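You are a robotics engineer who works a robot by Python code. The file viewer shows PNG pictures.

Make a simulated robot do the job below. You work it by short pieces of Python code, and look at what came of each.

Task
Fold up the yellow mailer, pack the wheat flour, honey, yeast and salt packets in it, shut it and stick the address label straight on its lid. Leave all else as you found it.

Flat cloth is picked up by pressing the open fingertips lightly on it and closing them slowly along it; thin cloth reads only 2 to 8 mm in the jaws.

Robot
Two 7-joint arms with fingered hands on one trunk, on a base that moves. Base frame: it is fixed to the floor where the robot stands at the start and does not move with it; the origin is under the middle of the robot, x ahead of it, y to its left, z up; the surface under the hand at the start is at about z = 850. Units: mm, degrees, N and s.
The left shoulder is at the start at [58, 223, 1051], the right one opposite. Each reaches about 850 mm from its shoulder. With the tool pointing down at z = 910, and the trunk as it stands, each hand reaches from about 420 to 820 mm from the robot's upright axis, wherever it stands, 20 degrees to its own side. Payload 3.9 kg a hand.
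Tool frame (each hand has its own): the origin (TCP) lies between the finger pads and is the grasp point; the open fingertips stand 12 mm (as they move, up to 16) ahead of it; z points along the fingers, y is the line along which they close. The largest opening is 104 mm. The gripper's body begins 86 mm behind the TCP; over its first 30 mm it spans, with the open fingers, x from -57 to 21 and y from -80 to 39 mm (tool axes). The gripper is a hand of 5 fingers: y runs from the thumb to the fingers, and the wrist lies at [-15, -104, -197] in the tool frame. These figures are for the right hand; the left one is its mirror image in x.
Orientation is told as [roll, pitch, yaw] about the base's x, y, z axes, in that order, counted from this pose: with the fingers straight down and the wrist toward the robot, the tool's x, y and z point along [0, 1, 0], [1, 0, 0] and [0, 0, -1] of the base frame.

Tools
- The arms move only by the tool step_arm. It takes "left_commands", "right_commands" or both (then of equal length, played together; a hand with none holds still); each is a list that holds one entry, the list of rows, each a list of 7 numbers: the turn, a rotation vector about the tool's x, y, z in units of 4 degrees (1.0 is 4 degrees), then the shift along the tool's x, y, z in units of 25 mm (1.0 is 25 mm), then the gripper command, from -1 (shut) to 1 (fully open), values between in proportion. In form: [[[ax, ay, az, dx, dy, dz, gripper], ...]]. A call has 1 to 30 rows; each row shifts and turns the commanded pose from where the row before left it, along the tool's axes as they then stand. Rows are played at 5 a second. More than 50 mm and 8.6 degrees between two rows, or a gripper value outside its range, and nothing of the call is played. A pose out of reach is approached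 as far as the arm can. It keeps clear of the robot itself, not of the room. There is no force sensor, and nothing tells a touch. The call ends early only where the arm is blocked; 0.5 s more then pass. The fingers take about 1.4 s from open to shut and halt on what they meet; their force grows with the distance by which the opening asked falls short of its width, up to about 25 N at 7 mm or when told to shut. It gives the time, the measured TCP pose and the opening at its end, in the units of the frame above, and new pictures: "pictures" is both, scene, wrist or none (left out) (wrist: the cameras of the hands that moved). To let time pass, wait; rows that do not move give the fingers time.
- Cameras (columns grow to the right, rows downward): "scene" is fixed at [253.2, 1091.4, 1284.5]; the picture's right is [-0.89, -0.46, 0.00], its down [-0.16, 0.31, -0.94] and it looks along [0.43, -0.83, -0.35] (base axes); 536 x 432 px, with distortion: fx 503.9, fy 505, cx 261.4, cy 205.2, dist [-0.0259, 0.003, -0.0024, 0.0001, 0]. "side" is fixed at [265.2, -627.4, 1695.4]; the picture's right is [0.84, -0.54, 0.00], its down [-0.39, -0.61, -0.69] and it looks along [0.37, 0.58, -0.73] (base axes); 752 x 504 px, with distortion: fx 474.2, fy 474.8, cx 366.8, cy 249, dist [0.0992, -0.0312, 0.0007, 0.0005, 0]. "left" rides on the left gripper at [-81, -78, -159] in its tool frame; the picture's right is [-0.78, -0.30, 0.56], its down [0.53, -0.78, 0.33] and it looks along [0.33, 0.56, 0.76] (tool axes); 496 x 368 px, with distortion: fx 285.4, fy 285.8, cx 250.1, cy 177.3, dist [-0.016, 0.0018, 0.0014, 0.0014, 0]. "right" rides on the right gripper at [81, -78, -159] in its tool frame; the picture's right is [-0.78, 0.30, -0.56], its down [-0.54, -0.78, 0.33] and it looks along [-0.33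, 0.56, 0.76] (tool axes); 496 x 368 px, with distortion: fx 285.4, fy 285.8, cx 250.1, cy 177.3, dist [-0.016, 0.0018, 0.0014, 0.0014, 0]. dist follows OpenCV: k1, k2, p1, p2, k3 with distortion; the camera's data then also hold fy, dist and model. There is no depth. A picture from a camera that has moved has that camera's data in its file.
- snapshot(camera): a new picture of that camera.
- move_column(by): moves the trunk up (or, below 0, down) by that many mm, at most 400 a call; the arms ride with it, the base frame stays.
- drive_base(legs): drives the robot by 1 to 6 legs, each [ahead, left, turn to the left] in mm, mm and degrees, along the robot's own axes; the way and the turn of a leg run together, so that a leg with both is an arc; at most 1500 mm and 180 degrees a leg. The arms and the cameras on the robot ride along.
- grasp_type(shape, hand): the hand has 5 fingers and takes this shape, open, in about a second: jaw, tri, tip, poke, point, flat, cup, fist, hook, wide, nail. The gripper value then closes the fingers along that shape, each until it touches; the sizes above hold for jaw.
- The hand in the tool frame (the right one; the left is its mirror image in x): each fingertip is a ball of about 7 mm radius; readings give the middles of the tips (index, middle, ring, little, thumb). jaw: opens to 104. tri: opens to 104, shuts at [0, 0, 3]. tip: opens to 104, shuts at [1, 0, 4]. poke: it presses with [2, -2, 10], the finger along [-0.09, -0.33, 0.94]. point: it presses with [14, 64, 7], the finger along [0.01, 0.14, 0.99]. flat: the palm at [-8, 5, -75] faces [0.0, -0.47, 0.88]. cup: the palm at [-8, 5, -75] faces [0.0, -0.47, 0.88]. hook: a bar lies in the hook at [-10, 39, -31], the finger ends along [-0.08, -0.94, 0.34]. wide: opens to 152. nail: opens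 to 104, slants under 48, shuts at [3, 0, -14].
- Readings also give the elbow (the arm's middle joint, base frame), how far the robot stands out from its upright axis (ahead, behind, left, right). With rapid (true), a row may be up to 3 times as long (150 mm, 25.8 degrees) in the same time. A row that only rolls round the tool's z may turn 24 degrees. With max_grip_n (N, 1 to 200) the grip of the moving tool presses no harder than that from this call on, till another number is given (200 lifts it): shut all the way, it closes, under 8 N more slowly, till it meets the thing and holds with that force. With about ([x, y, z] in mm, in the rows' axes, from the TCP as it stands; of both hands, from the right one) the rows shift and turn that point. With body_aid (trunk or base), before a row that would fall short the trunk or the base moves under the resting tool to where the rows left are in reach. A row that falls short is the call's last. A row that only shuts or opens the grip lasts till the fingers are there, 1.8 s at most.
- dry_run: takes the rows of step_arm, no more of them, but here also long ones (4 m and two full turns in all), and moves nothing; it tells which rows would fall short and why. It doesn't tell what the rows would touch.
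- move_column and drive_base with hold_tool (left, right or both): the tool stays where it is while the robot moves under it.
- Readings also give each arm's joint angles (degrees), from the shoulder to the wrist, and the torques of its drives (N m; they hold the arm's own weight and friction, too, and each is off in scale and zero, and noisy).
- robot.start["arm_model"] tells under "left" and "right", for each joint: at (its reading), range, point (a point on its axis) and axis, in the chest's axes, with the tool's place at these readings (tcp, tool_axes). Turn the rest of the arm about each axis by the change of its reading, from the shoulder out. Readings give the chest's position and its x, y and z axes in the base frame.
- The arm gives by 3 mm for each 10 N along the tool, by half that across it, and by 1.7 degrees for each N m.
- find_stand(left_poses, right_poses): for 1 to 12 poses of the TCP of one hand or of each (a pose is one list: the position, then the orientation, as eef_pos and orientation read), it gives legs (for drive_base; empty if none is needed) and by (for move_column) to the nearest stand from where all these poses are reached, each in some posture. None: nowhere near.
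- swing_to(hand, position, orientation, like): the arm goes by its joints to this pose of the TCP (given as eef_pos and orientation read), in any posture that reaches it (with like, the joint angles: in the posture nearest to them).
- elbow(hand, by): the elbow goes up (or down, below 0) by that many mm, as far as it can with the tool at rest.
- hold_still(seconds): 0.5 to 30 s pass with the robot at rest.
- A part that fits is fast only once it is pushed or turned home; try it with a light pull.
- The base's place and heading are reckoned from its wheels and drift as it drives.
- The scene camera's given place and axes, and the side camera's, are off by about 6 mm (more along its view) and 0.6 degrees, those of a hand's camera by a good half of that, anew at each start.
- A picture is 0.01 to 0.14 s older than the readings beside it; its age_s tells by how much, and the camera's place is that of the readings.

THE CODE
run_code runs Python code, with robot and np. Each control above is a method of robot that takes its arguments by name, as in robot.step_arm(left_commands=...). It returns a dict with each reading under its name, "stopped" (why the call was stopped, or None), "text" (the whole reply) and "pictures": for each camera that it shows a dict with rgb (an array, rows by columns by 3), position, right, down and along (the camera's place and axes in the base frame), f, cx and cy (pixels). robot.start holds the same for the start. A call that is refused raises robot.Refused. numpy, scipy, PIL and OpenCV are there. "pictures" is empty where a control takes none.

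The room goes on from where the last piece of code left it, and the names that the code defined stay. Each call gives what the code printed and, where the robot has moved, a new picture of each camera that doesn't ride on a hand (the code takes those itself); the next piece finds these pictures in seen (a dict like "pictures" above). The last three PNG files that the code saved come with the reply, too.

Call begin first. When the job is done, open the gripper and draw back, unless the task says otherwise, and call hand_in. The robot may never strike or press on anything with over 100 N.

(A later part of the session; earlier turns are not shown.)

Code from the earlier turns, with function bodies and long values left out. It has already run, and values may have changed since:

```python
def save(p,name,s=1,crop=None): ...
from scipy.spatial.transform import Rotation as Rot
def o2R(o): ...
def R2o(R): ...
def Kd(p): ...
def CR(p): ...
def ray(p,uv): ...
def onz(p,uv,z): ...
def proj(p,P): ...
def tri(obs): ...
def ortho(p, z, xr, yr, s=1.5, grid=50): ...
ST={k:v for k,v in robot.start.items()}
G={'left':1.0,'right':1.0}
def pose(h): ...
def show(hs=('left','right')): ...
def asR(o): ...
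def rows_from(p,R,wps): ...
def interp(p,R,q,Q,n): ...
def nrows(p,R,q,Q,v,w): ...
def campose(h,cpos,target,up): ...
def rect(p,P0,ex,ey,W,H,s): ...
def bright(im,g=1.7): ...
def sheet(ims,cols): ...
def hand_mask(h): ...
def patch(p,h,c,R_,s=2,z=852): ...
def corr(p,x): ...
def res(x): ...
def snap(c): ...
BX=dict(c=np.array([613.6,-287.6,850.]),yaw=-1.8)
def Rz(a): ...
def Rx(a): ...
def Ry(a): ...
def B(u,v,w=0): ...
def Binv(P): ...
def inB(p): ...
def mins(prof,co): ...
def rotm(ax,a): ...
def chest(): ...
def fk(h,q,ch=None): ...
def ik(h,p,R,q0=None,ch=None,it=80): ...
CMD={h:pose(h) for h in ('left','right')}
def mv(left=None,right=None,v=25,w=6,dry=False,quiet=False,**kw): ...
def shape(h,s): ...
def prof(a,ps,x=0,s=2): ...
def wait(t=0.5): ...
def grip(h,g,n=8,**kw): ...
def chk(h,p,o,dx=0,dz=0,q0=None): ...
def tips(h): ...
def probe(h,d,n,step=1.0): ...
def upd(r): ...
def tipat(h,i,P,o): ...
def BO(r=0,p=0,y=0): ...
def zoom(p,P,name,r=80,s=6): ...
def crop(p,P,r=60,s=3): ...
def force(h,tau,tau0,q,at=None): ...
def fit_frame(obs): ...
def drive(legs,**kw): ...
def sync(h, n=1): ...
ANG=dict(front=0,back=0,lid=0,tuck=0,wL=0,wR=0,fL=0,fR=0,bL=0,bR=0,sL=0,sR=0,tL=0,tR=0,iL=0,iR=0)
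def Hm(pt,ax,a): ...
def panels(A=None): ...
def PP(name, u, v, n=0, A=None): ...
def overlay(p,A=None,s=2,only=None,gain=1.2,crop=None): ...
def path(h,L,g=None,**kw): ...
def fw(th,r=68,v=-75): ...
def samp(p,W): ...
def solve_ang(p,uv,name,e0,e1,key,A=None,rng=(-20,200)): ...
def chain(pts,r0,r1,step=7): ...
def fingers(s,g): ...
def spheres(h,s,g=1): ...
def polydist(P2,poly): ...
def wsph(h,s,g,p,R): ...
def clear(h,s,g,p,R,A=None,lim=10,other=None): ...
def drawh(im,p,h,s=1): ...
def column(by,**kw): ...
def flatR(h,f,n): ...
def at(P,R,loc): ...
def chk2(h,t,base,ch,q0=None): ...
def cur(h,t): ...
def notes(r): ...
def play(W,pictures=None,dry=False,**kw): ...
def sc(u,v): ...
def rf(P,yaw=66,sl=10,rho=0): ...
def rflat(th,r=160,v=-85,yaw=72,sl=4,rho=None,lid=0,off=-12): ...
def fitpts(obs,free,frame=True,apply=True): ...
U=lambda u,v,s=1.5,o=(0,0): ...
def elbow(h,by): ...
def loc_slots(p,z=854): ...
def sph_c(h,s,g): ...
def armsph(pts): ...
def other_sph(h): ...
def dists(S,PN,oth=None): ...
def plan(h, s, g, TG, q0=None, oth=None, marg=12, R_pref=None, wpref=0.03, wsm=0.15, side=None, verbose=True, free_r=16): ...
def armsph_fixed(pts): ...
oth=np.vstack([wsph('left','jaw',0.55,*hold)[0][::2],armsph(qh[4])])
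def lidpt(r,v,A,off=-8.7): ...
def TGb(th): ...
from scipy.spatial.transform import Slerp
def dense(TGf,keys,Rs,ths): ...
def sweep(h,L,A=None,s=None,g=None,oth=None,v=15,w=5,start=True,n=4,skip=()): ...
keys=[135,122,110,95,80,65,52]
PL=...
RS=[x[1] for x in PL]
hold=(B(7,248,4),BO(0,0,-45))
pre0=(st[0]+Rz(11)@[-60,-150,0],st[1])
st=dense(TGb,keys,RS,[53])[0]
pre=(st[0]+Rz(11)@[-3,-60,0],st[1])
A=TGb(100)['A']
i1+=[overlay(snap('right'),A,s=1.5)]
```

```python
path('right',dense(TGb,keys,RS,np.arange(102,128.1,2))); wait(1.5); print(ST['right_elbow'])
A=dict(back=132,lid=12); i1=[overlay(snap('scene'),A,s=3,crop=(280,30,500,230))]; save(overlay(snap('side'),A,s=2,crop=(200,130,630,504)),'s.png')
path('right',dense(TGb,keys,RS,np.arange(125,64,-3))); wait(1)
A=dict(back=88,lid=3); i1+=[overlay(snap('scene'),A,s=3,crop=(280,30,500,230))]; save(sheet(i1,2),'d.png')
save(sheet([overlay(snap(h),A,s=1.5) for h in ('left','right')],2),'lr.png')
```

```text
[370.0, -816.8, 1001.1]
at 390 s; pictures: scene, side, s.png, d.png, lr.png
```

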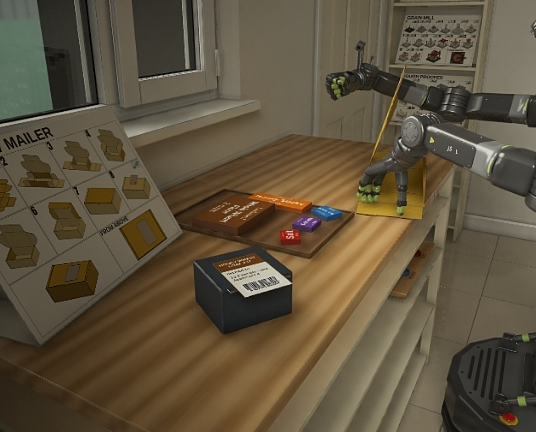

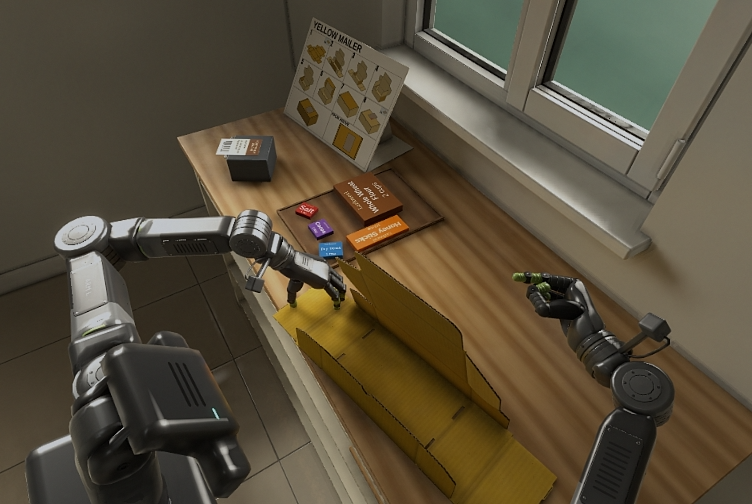

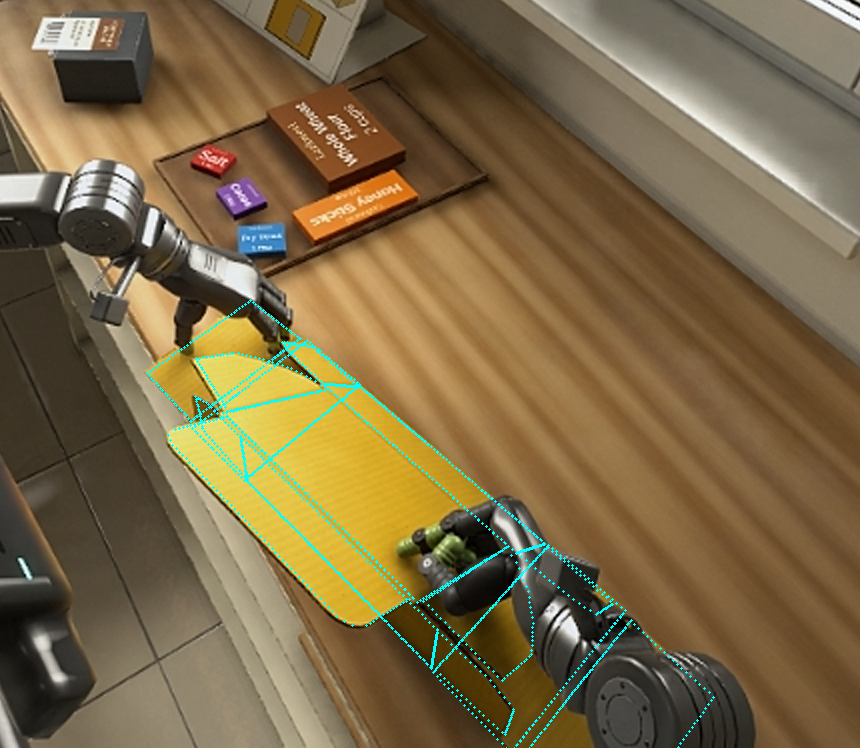

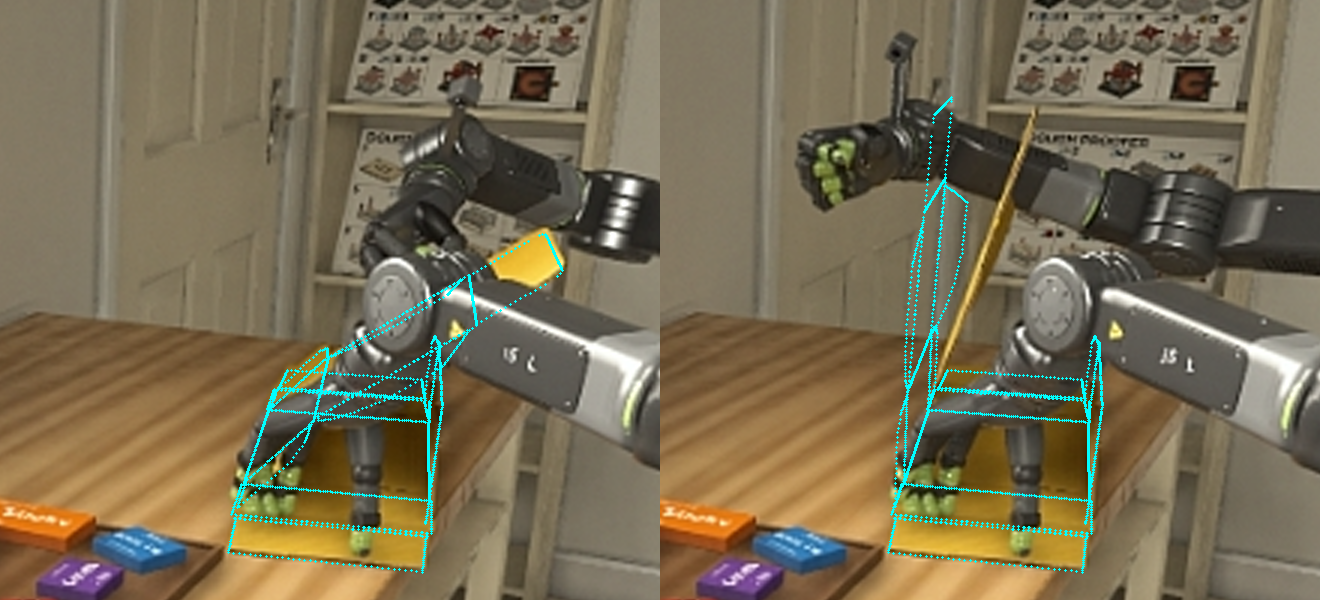

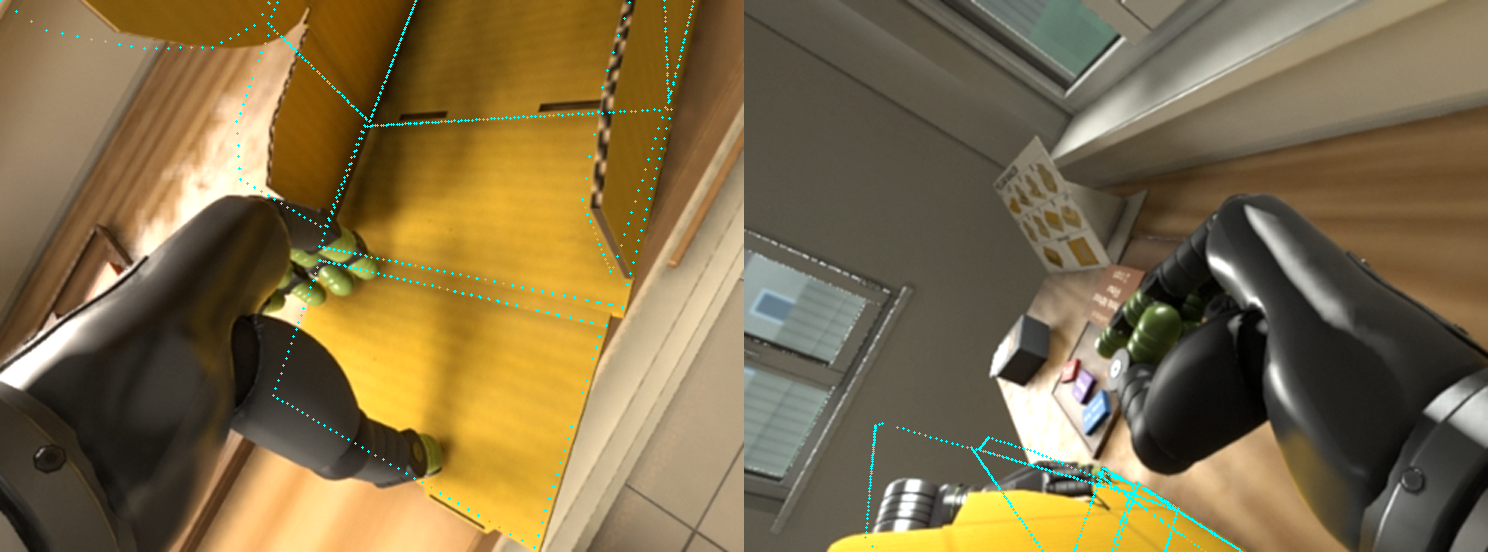

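```python
ANG.update(back=101,lid=5)
mv(right=(CMD['right'][0]+Rz(11)@[-30,-110,0],))
def TGr(th):
    A=dict(back=th,lid=np.interp(th,[55,70,101],[-15,-15,5])); return dict(n=th,loc=(2,0,3),P=lidpt(268,-85,A,8.7),A=A)
keys2=[104,90,75,60]
PL=plan('right','poke',1,[TGr(th) for th in keys2],oth=other_sph('left'),R_pref=BO(70,0,-10),marg=10,wpref=0.1); RS2=[x[1] for x in PL]
st=dense(TGr,keys2,RS2,[105])[0]; pre=(st[0]+Rz(11)@[0,-120,0],st[1]); pre0=(pre[0]+Rz(11)@[120,-30,0],st[1])
sweep('right',[pre0,pre,st])
```

```text
err right [ 0.2 -3.5  1.8] [ 0.  -0.1 -0.1]
104 [ 556. -375. 1105.] [ 68.  29. -41.] e0 q [ 98  32 -45 124  65 -93 150] elbz1021 [(3.0, 'tuck', 'index'), (24.0, 'lid', 'middle'), (28.0, 'wR', 'middle')]
90 [ 642. -359. 1120.] [ 71.  19. -36.] e0 q [ 97  29 -50 110  56 -79 134] elbz1016 [(4.0, 'tuck', 'index'), (21.0, 'lid', 'middle'), (22.0, 'wR', 'ring')]
75 [ 739. -340. 1101.] [ 70.  13. -31.] e0 q [ 96  23 -53  87  56 -63 112] elbz1008 [(4.0, 'tuck', 'index'), (10.0, 'wR', 'little'), (17.0, 'lid', 'ring')]
60 [ 807. -326. 1061.] [ 66.   8. -24.] e0 q [ 95  14 -51  64  64 -54  83] elbz1001 [(5.0, 'tuck', 'index'), (10.0, 'wR', 'little'), (19.0, 'lid', 'ring')]
sweep right [(18.7, 'tuck', 'index', 2), (32.8, 'lid', 'index', 2), (36.8, 'wR', 'middle', 2)]
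at 392 s; pictures: scene, side
```

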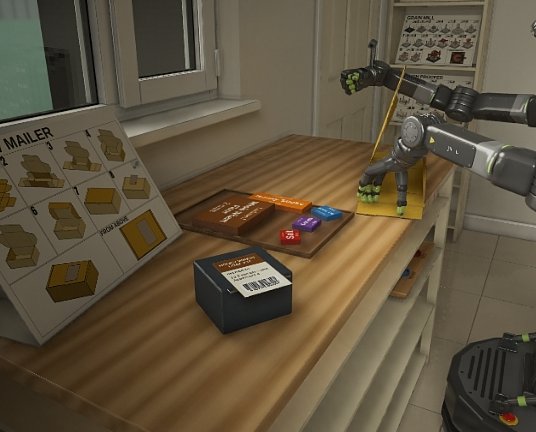

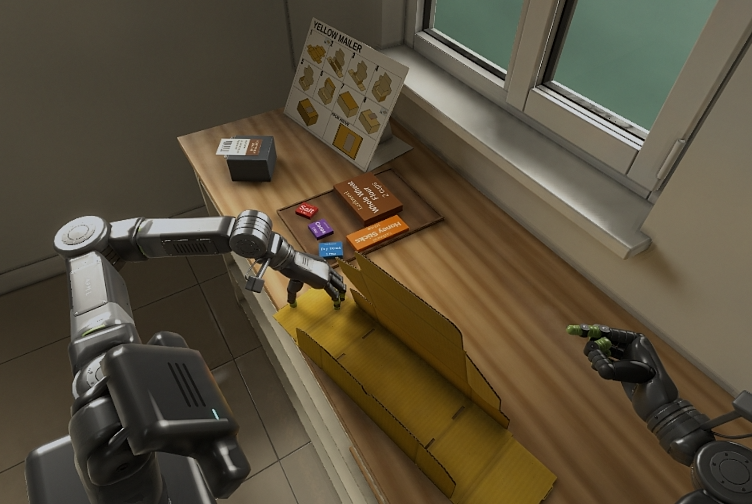

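```python
RS2=[BO(55,12,-30)]*2+[BO(58,8,-28)]*2
for th in (104,90,75,62):
    t=dense(TGr,keys2,RS2,[th])[0]; print(th,clear('right','poke',1,*t,TGr(th)['A'],lim=8),cur('right',t))
st=dense(TGr,keys2,RS2,[104])[0]; pre=(st[0]+Rz(11)@[0,-110,0],st[1]); pre0=(pre[0]+Rz(11)@[100,-30,0],st[1])
if sweep('right',[pre0,pre,st])>5:
    mv(right=pre0); mv(right=pre); mv(right=st,v=12)
    path('right',dense(TGr,keys2,RS2,np.arange(102,71.9,-2))); wait(1)
    i1=[overlay(snap('scene'),TGr(72)['A'],s=3,crop=(280,30,500,230))]
    path('right',dense(TGr,keys2,RS2,np.arange(75,104,3))); wait(1)
    A=dict(back=88,lid=3); i1+=[overlay(snap('scene'),A,s=3,crop=(280,30,500,230))]; save(sheet(i1,2),'d.png')
    save(sheet([overlay(snap(h),A,s=1.5) for h in ('left','right')],2),'lr.png')
```

```text
104 [(-5.6, 'tuck', 'index'), (6.6, 'tuck', 'thumb')] r [ 557. -376. 1105.] e0/0 m25 q[115.  40. -65. 119.  76. -77. 126.] elb[ 393. -783. 1097.] wr[ 425. -511. 1226.]
90 [(-1.7, 'tuck', 'index')] r [ 642. -359. 1121.] e0/0 m42 q[114.  32. -66. 100.  74. -73. 114.] elb[ 420. -743. 1095.] wr[ 510. -494. 1242.]
75 [(-0.0, 'tuck', 'index')] r [ 739. -340. 1102.] e0/0 m46 q[106.  23. -64.  81.  67. -63. 100.] elb[ 447. -697. 1062.] wr[ 602. -481. 1207.]
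62 [(-0.0, 'tuck', 'index')] r [ 800. -328. 1067.] e0/0 m39 q[104.  16. -65.  65.  68. -56.  90.] elb[ 460. -658. 1049.] wr[ 662. -469. 1173.]
sweep right [(8.5, 'tuck', 'index', 2), (30.2, 'lid', 'index', 2), (35.9, 'wR', 'index', 2)]
  err right [-0.7 -2.6  1.8] [-0.2  0.1  0.1]
  err right [-2.1 -1.3  0.5] [ 0.  -0.2  0. ]
  err right [-2.5 -1.  -0.3] [ 0.  -0.2  0. ]
at 407 s; pictures: scene, side, d.png, lr.png
```

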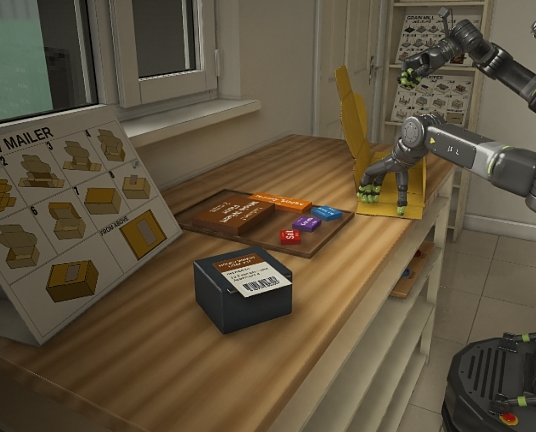

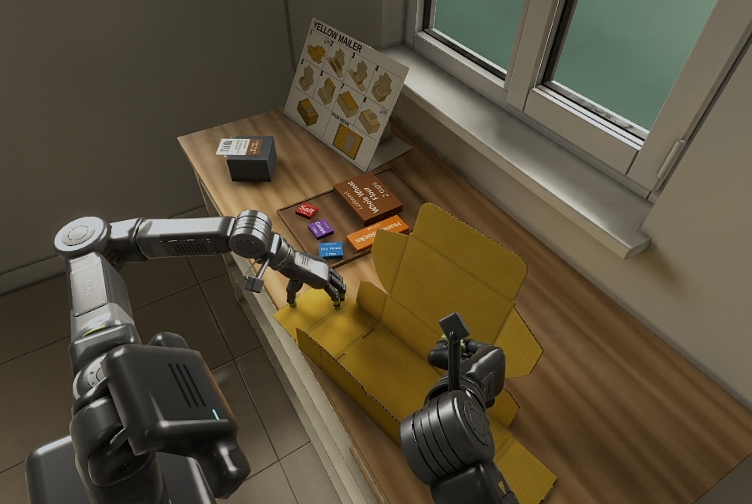

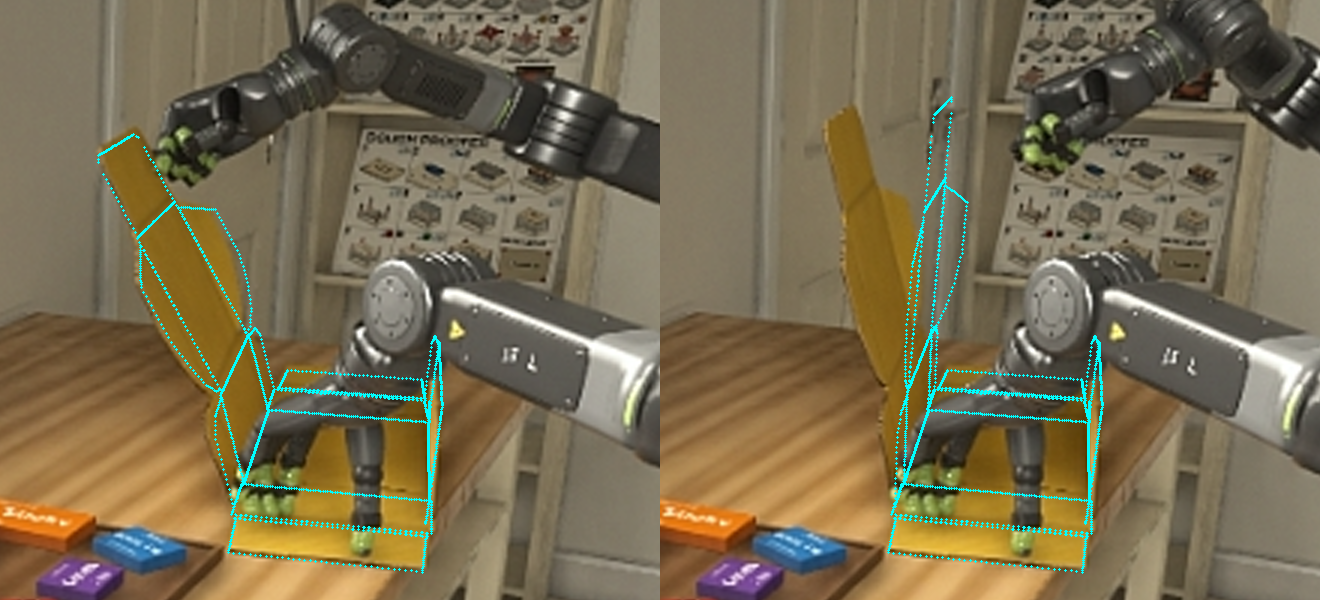

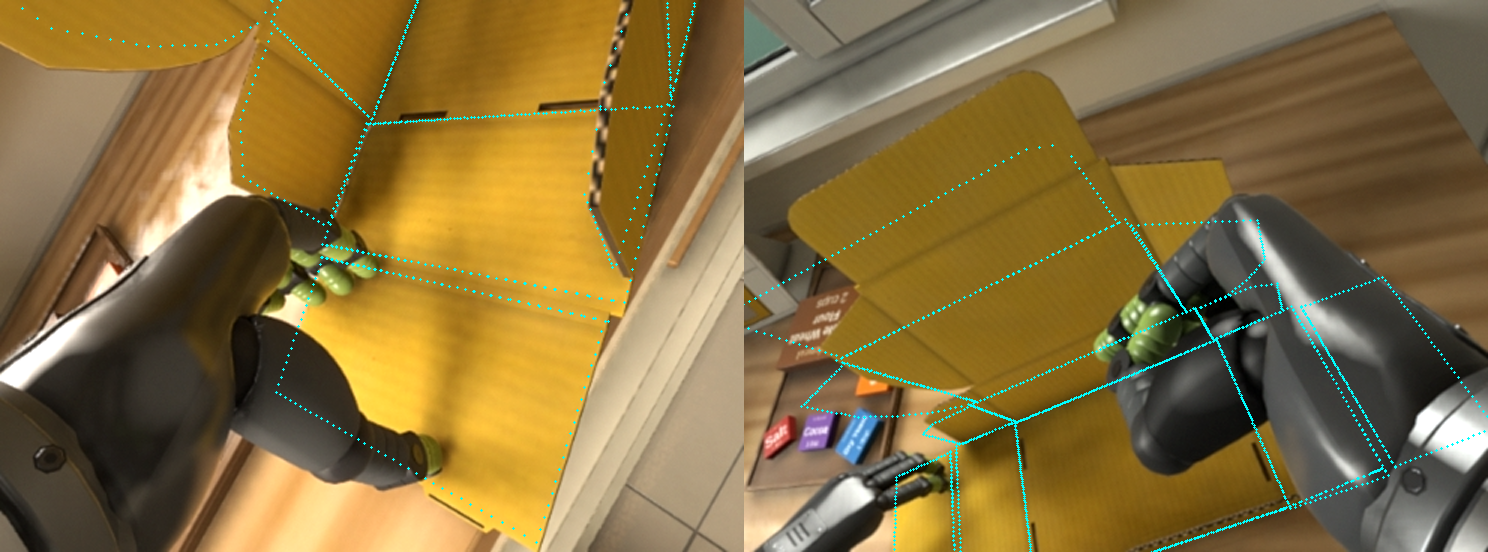

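```python
ANG.update(back=82,lid=-12)
mv(right=([520,-560,1110],[30,0,10]))
mv(left=(CMD['left'][0]+[0,0,20],),v=8); mv(left=(B(-20,200,150),))
drive([[-50,30,0]],hold_tool='both')
mv(left=(B(-40,120,170),BO(-10,0,-30),-0.2),right=([540,-540,1040],[10,0,25])); wait()
a=snap('left'); b=snap('right'); ob=loc_slots(a)+loc_slots(b); fit_frame(ob)
save(sheet([overlay(x,s=1.5) for x in (a,b)],2),'lr.png'); save(overlay(snap('side'),s=2,crop=(200,130,630,504)),'s.png')
```

```text
err right [-1.1 -1.5  0.2] [0.1 0.  0.1]
  err left [-1.4  0.2  1.6] [ 0.2  0.2 -0.3]
  err left [0.6 1.7 0.5] [ 0.2  0.2 -0.3]
base [ 2.580e+01 -3.303e+02 -3.000e-01]
  err left [-0.2 -1.1 -0.2] [ 0.4  0.4 -0.4]
  err right [ 1.6 -0.7 -1.9] [ 0.1  0.2 -0.2]
fit [ 549.3 -287.3] 11.22 res [[-0.2, 1.0], [-0.4, 1.1], [0.3, -1.3], [0.4, -0.8]]
at 417 s; pictures: scene, side, lr.png, s.png
```

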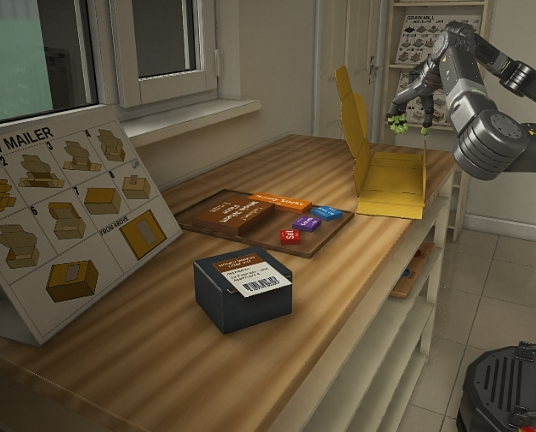

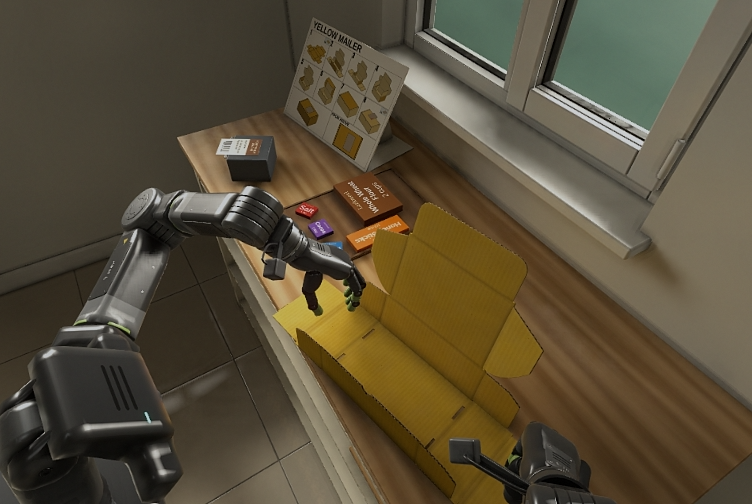

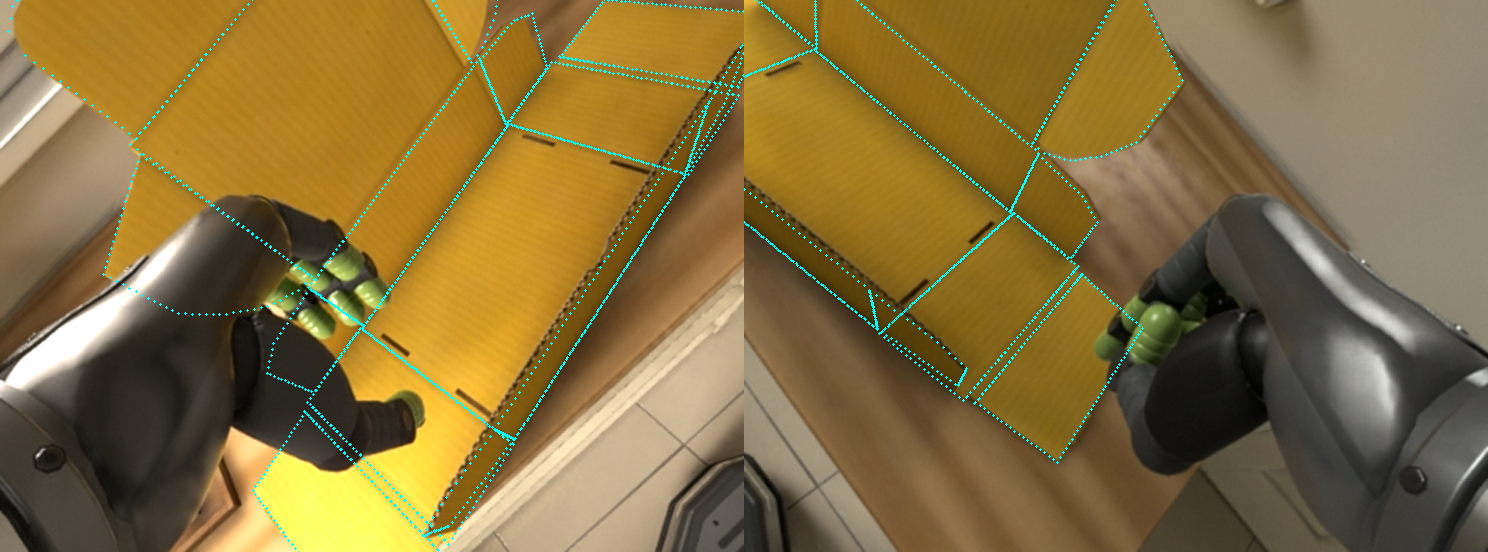

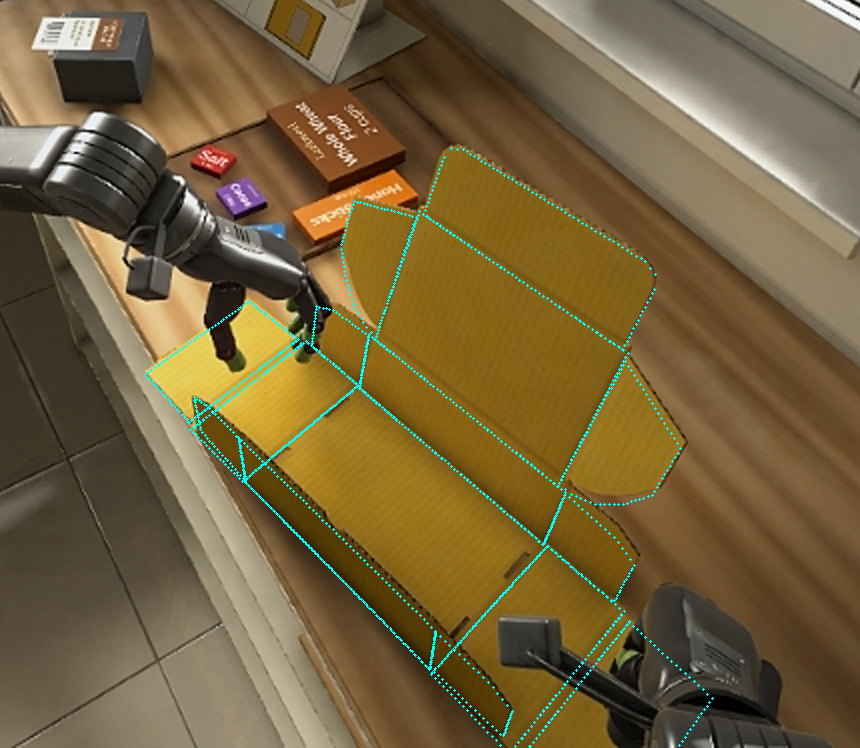

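```python
ANG['front']=91
def move_box(h,c_new,yaw_new,v=30,lift=0,n=16):
    P=PP('front',-79-64,v); R=BO(0,0,0)
    sweep(h,[(P+[0,0,55],R)],g=-0.3)
    mv(**{h:(P+[0,0,55],R,-0.3)},quiet=True); mv(**{h:(P,R,-0.3)},v=10); grip(h,-1,8,max_grip_n=n); print(ST[h+'_width'])
    Pl=Binv(P); BX['c'][:2]=c_new; BX['yaw']=yaw_new
    mv(**{h:(B(*Pl)+[0,0,lift],BO(0,0,0))},v=6,w=1.5); wait()
    if lift: mv(**{h:(B(*Pl),)},v=3)
    grip(h,-0.3,5); mv(**{h:(CMD[h][0]+[0,0,60],)},v=12,quiet=True)
move_box('left',[570,-335],0,lift=1)
mv(left=(B(-40,130,170),BO(-10,0,-30),1)); wait()
a=snap('left'); b=snap('right'); ob=loc_slots(a)+loc_slots(b); fit_frame(ob)
save(sheet([overlay(x,s=1.5) for x in (a,b)],2),'lr.png')
```

```text
sweep left [(32.2, 'front', 'middle', 0), (63.3, 'fL', 'thumb', 0)]
  err left [ 0.1 -0.2 -0.7] [ 0.4  0.2 -0.2]
0.0
  err left [-2.3  1.8 -0.9] [ 0.6  0.1 -0.2]
  err left [-1.2  1.6 -0.3] [ 0.5  0.3 -0.4]
  err left [-0.5  0.1  0.4] [ 0.2  0.3 -0.4]
fit [ 566. -331.] 2.1 res [[-0.5, 0.1], [0.2, 0.1], [-0.3, 0.8], [-0.1, -0.6], [0.2, -0.3], [0.4, -0.2]]
at 433 s; pictures: scene, side, lr.png
```

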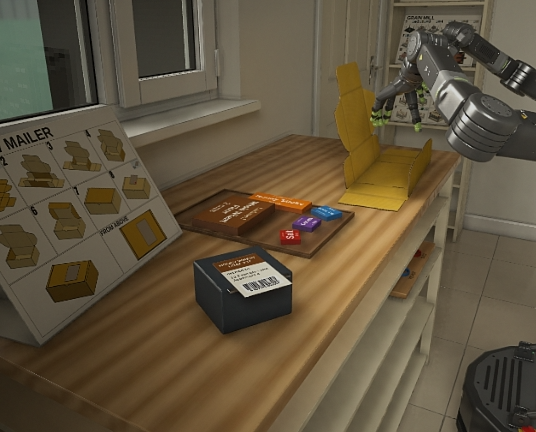

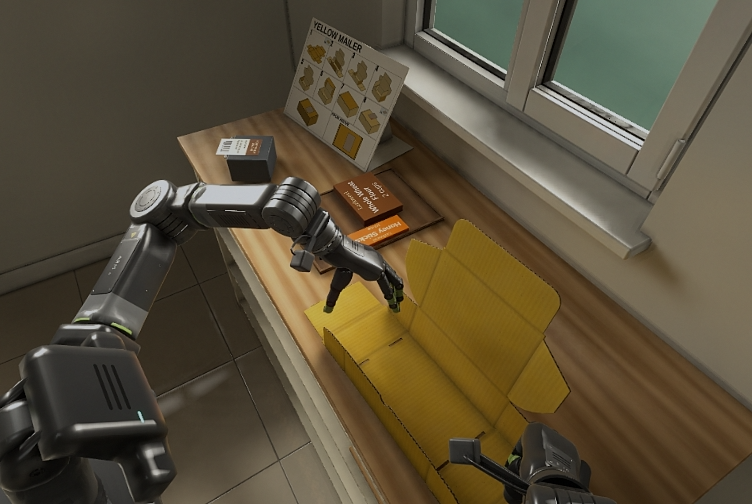

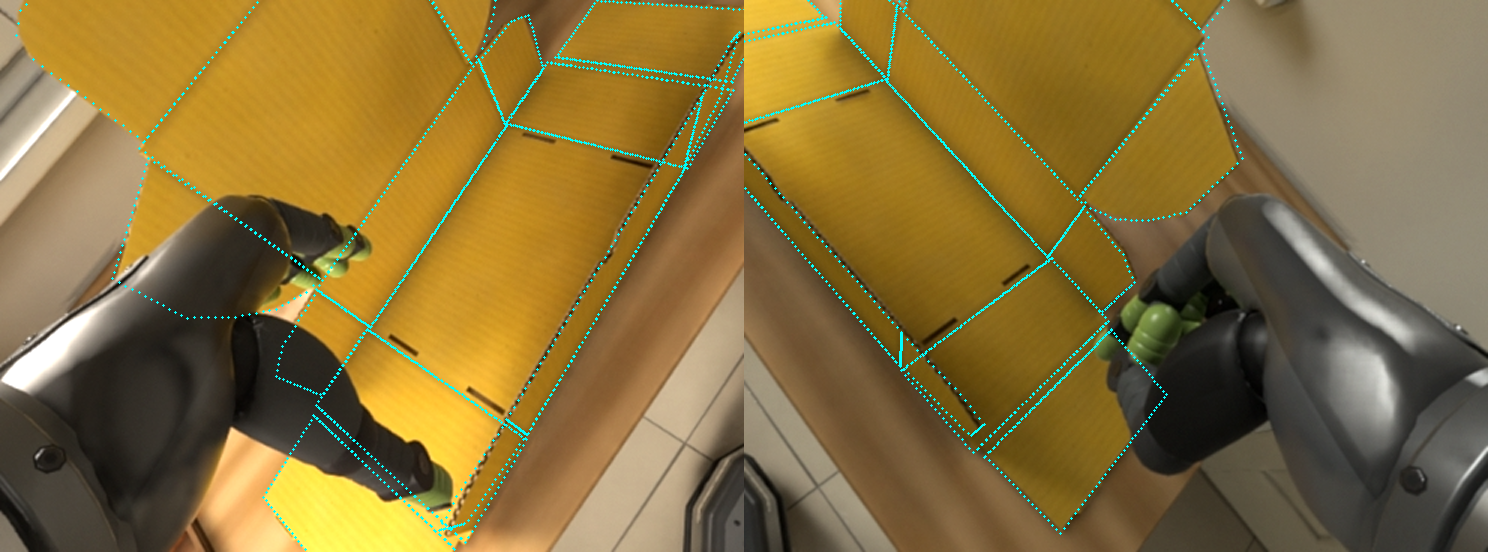

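```python
hold=(B(-10,38,4.5),BO(0,0,-85)); print(clear('left','jaw',1,*hold,lim=25),cur('left',hold))
sweep('left',[(hold[0]+[0,0,130],hold[1]),(hold[0]+[0,0,15],hold[1])])
mv(left=(hold[0]+[0,0,130],hold[1],1)); mv(left=(hold[0]+[0,0,15],),v=15); mv(left=hold,v=4); wait(); print(Binv(tips('left')).round(1))
def TGe(name,hgt=48,lev=55):
    su=-1 if name[0]=='f' else 1; sv=1 if name[1]=='L' else -1
    def f(th):
        A={name:th}; return dict(n=th,loc=(-2*sv,0,3),P=PP(name,su*(79+hgt),sv*(120+lev),-8.7,A),A=A)
    return f
ke=[-5,30,60,90,120]
oth=other_sph('left')
PLf=plan('right','poke',1,[TGe('fR')(t) for t in ke],oth=oth,R_pref=BO(10,-20,45),marg=9,wpref=0.05)
PLb=plan('right','poke',1,[TGe('bR')(t) for t in ke[::-1]],oth=oth,R_pref=BO(50,-10,40),marg=9,wpref=0.05)[::-1]
```

```text
[(-8.5, 'base', 'index'), (-7.9, 'base', 'middle'), (-7.5, 'base', 'thumb'), (-6.7, 'table', 'middle'), (-5.7, 'table', 'index'), (-5.5, 'base', 'ring'), (-4.7, 'table', 'thumb'), (-2.7, 'table', 'ring'), (13.5, 'base', 'little'), (16.3, 'table', 'little'), (16.8, 'sL', 'thumb')] l [ 555. -293.  856.] e0/0 m43 q[ 88.  32. -68.  91.  96. -72. -27.] elb[377.  44. 979.] wr[ 557. -188. 1053.]
sweep left [(5.5, 'base', 'middle', 1), (8.3, 'obst3', 'middle', 1), (21.5, 'sL', 'thumb', 1), (37.3, 'back', 'little', 1)]
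  err left [-2.4 -0.8 -0.8] [ 0.3  0.1 -0.4]
  err left [-1.  -1.  -1.8] [ 0.3  0.1 -0.4]
  err left [-0.9 -1.5  6.8] [-1.  -0.3 -0.3]
[[-12.5 -22.5  10. ]
 [  4.4 -22.6   9.9]
 [ 21.6 -21.5  11.9]
 [ 34.9 -14.   30.7]
 [-15.8  96.3   9.1]]
-5 [ 481. -510.  904.] [-23. -31.  83.] e0 q [ 57  77 -44 122 127 -35 -67] elbz977 [(9.0, 'fR', 'middle'), (44.0, 'front', 'middle'), (51.0, 'obst3', 'thumb')]
30 [ 515. -507.  903.] [-23. -35.  81.] e0 q [ 57  72 -45 117 127 -34 -68] elbz958 [(9.0, 'fR', 'middle'), (44.0, 'front', 'middle'), (45.0, 'sR', 'thumb')]
60 [ 537. -489.  903.] [-19. -38.  77.] e0 q [ 60  67 -48 113 124 -33 -63] elbz944 [(8.0, 'fR', 'index'), (39.0, 'front', 'index'), (44.0, 'sR', 'thumb')]
90 [ 548. -463.  902.] [-14. -41.  74.] e0 q [ 62  62 -50 111 124 -31 -59] elbz931 [(5.0, 'fR', 'index'), (33.0, 'front', 'index'), (43.0, 'sR', 'thumb')]
120 [ 545. -435.  902.] [  2. -46.  66.] e0 q [ 61  56 -49 107 130 -34 -57] elbz912 [(5.0, 'fR', 'index'), (22.0, 'front', 'thumb'), (42.0, 'sR', 'thumb')]
120 [ 605. -433.  907.] [67.  2. 11.] e0 q [ 60  41 -35  92 100 -54  36] elbz871 [(9.0, 'bR', 'middle'), (9.0, 'wR', 'palm'), (13.0, 'back', 'middle')]
90 [ 603. -462.  907.] [65.  0. 13.] e0 q [ 59  42 -33  89 105 -58  28] elbz874 [(18.0, 'bR', 'index'), (27.0, 'sR', 'little'), (27.0, 'wR', 'palm')]
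60 [ 616. -488.  906.] [64. -1. 16.] e0 q [ 61  42 -31  82 108 -63  20] elbz879 [(17.0, 'bR', 'thumb'), (27.0, 'iR', 'little'), (27.0, 'tR', 'little')]
30 [ 640. -504.  903.] [66. -2. 20.] e0 q [ 66  36 -30  67 112 -72   9] elbz886 [(8.0, 'bR', 'thumb'), (25.0, 'obst3', 'little'), (26.0, 'iR', 'little')]
-5 [ 672. -505.  898.] [ 71. -13.  -0.] e0 q [ 60  46 -42  80 126 -35   3] elbz884 [(4.0, 'bR', 'index'), (17.0, 'obst3', 'little'), (19.0, 'iR', 'palm')]
at 440 s; pictures: scene, side
```

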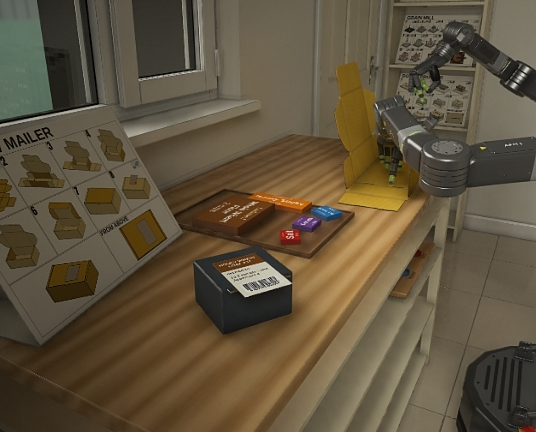

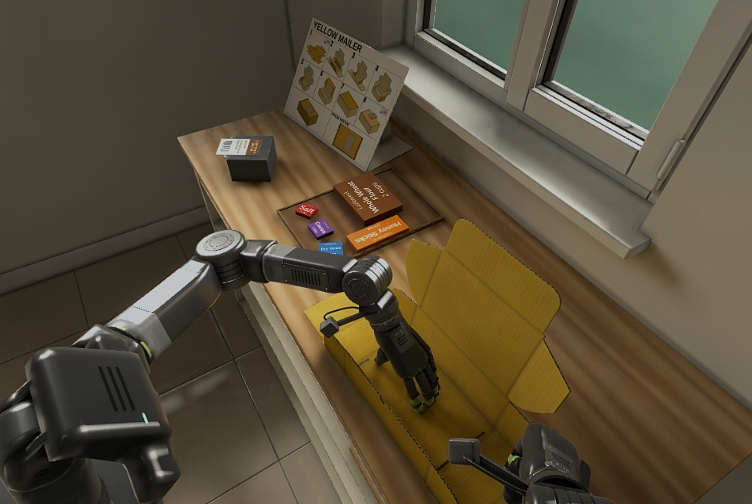

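```python
def dry_ok(h,L):
    p,R=CMD[h]; W=[]
    for q,Q in L: W.append((q,Q,G[h]))
    t=robot.dry_run(**{h+'_commands':[rows_from(p,R,W[:30])]})['text']; ok=t.startswith('every row')
    if not ok: print('DRY',t[:400])
    return ok
f=TGe('fR'); Rf=[x[1] for x in PLf]
st=dense(f,ke,Rf,[-10])[0]; pre=(st[0]+Rz(2)@[-15,-20,90],st[1])
if sweep('right',[pre,st])>2 and dry_ok('right',[pre,st]+dense(f,ke,Rf,np.arange(0,121,10))):
    mv(right=pre); mv(right=st,v=12); print(ST['right_elbow'])
    path('right',dense(f,ke,Rf,np.arange(-5,115.1,5))); wait(1); print(ST['right_elbow'])
    i1=[overlay(snap(h),dict(fR=115),s=1.5) for h in ('left','right')]
    path('right',dense(f,ke,Rf,np.arange(110,54,-5))); wait(1)
    i1+=[overlay(snap(h),dict(fR=85),s=1.5) for h in ('left','right')]
    save(sheet(i1,2),'lr.png')
```

```text
sweep right [(12.1, 'fR', 'index', 1), (42.1, 'sR', 'index', 1), (42.4, 'obst3', 'index', 1), (44.3, 'front', 'middle', 1)]
  err right [-2.7 -2.3  0.4] [ 0.  -0.1 -0.2]
  err right [-2.7 -2.8 -1.7] [ 0.  -0.1 -0.2]
[154.0, -877.0, 1005.6]
[242.4, -837.6, 951.3]
at 456 s; pictures: scene, side, lr.png
```

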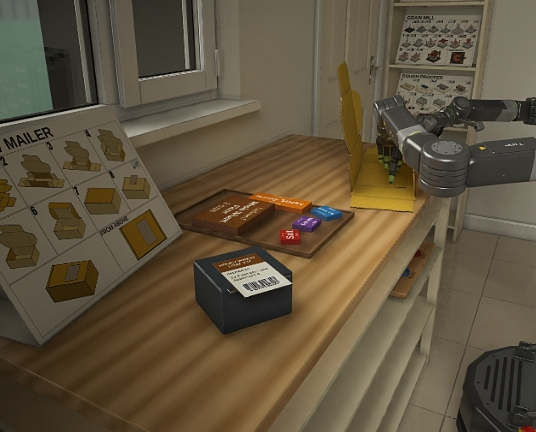

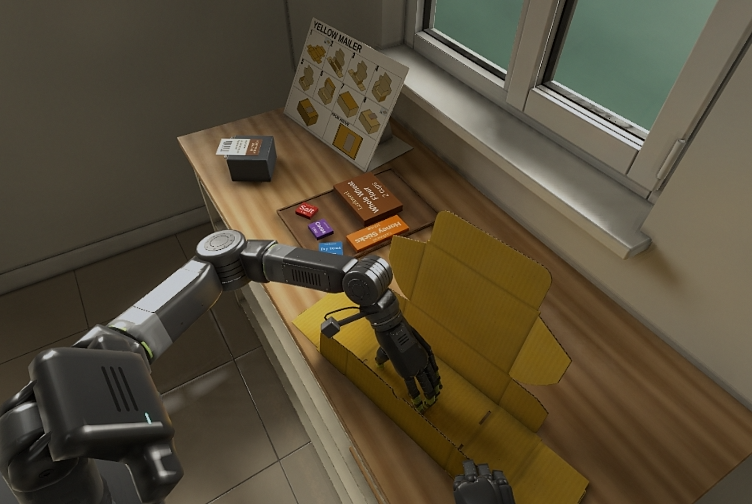

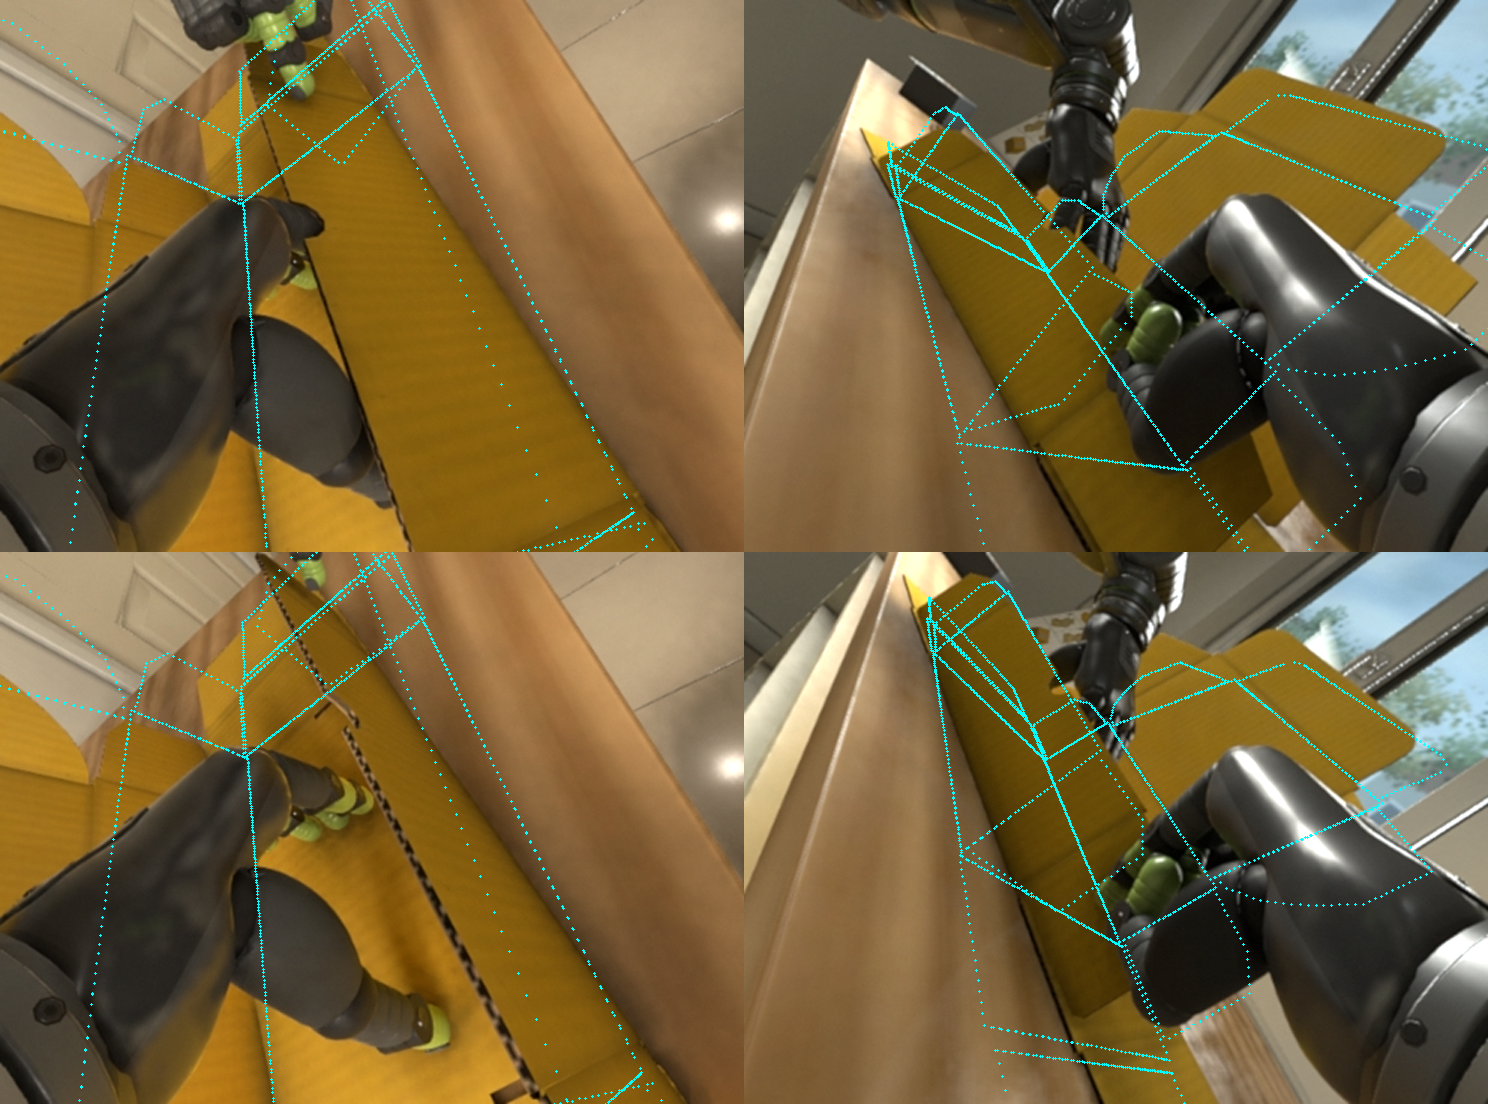

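```python
mv(right=(CMD['right'][0]+[-25,-25,10],),v=8); mv(right=(CMD['right'][0]+[0,-20,80],)); mv(right=([520,-560,1020],[10,0,30])); wait(1)
BX['yaw']=13
a=snap('left'); b=snap('right'); c=snap('side'); ob=loc_slots(a)+loc_slots(b); print(ob)
if len(ob)>=2: fit_frame(ob)
ANG['front']=102
save(sheet([overlay(x,s=1.5) for x in (a,b)],2),'lr.png'); save(overlay(c,s=2,crop=(230,170,630,504)),'s.png')
```

```text
err right [-2.  -1.3 -1.5] [ 0.  -0.  -0.3]
  err right [-2.1 -1.7 -1. ] [-0.1  0.3  0.1]
  err right [-2.  -2.4 -1.2] [-0.1  0.3 -0.3]
[]
at 465 s; pictures: scene, side, lr.png, s.png
```

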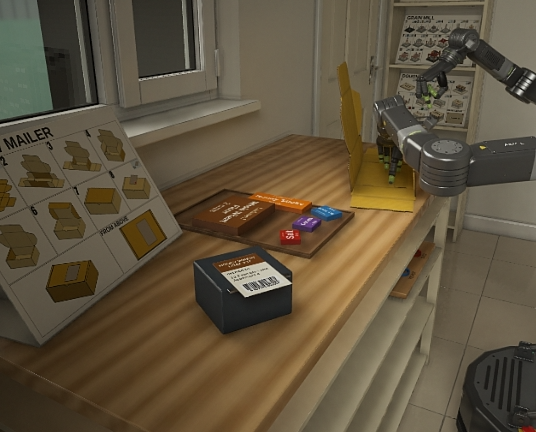

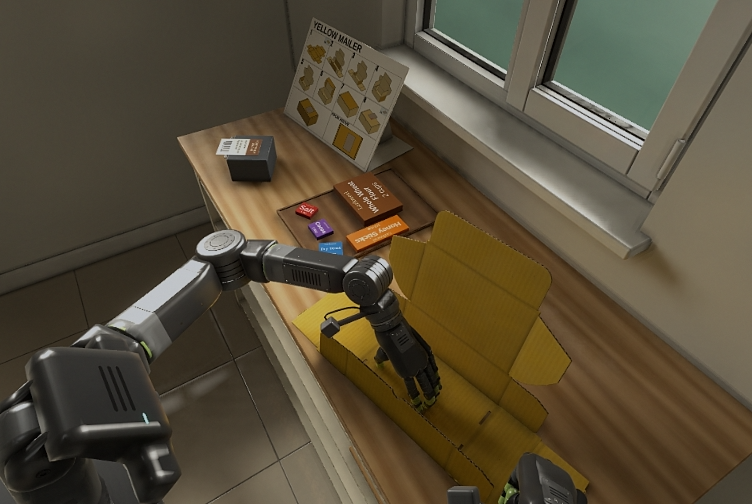

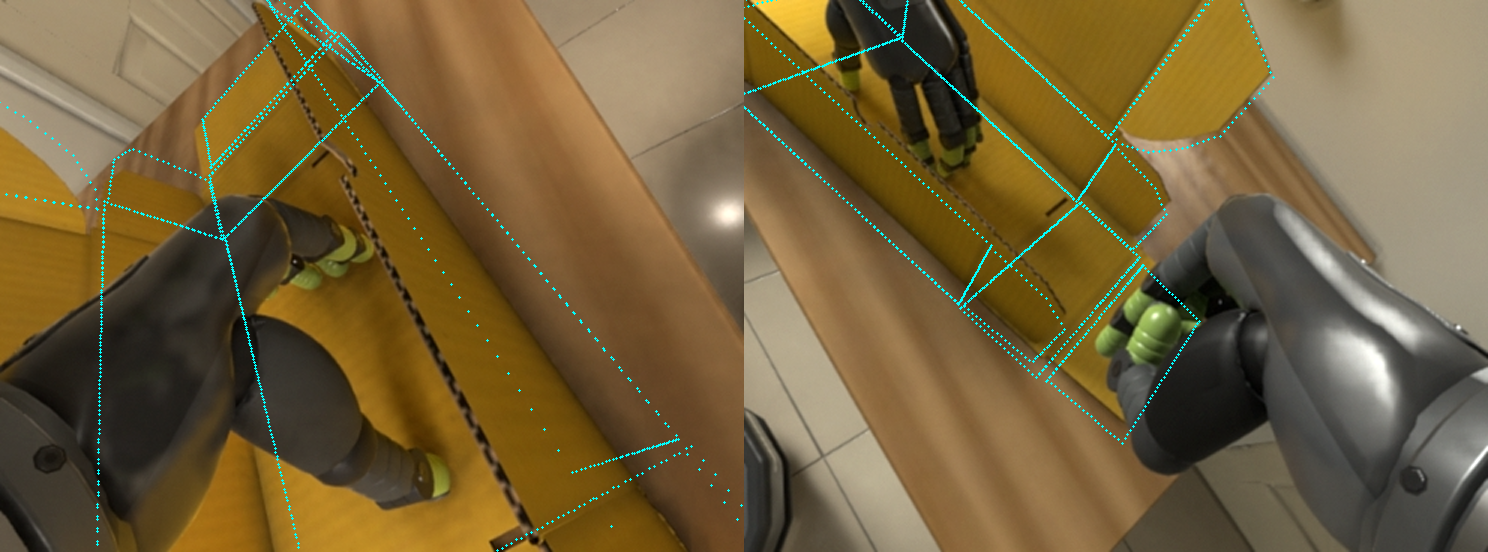

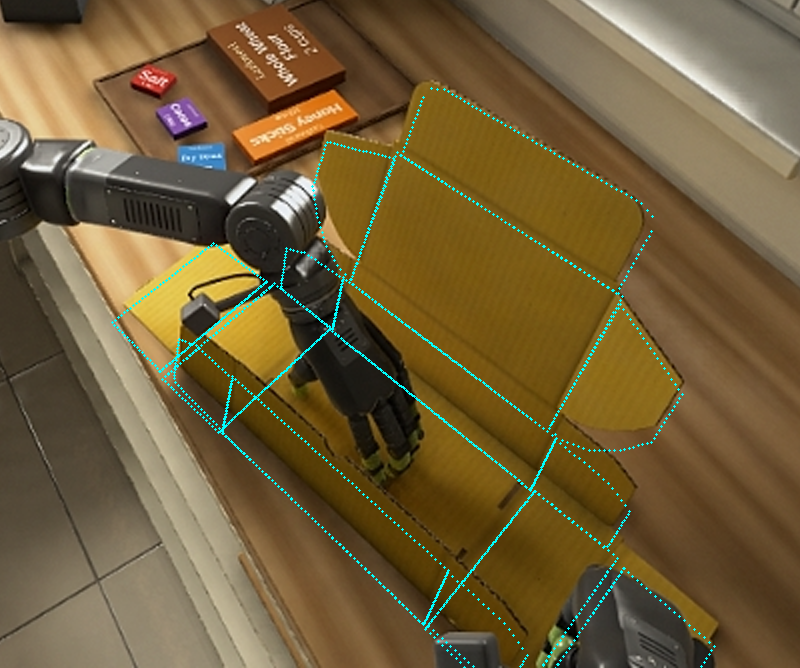

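```python
Us=lambda u,v:U(u,v,2,(230,170)); Ur=lambda u,v:U(u-744,v)
fitpts([(b,Ur(1056,207),'base',(41.5,-115.7,1.5)),(c,Us(508,497),'base',(41.5,-115.7,1.5)),(c,Us(126,307),'iL',(-73,293)),(c,Us(217,243),'iL',(73,293)),(c,Us(717,628),'iR',(73,-293)),
 (c,Us(560,412),'lid',(165,-111.5)),(c,Us(685,381),'wR',(283,-185)),(c,Us(326,131),'wL',(283,185)),(b,Ur(1119,130),'lid',(165,-111.5)),(b,Ur(1270,72),'wR',(283,-185)),(b,Ur(1066,315),'fR',(-143,-194.5)),(a,U(347,168),'front',(-161.5,0)),(a,U(320,160),'base',(41.5-83,-115.7,1.5))][:-1],['front','back','lid','wR','fR'])
ob=loc_slots(a)+loc_slots(b); print(ob); print(Binv(tips('left')).round(1))
save(sheet([overlay(x,s=1.5) for x in (a,b)],2),'lr.png')
```

```text
frame [ 579.1 -322.1  851.5] 12.5 {'front': np.float64(102.6), 'back': np.float64(76.7), 'lid': np.float64(2.2), 'wR': np.float64(8.6), 'fR': np.float64(-1.1)} res [ 0.8  1.7  2.7  6.   1.5  2.1  1.5  1.3  5.5  2.4  0.6 17.7]
[((41.5, -115.7), (645.9, -426.8), 0.92)]
[[-29.9 -24.5  10.1]
 [-13.1 -27.8   8.9]
 [  3.8 -31.   11.4]
 [ 18.9 -28.1  30.8]
 [-14.1  87.4   8.6]]
at 465 s; pictures: lr.png
```

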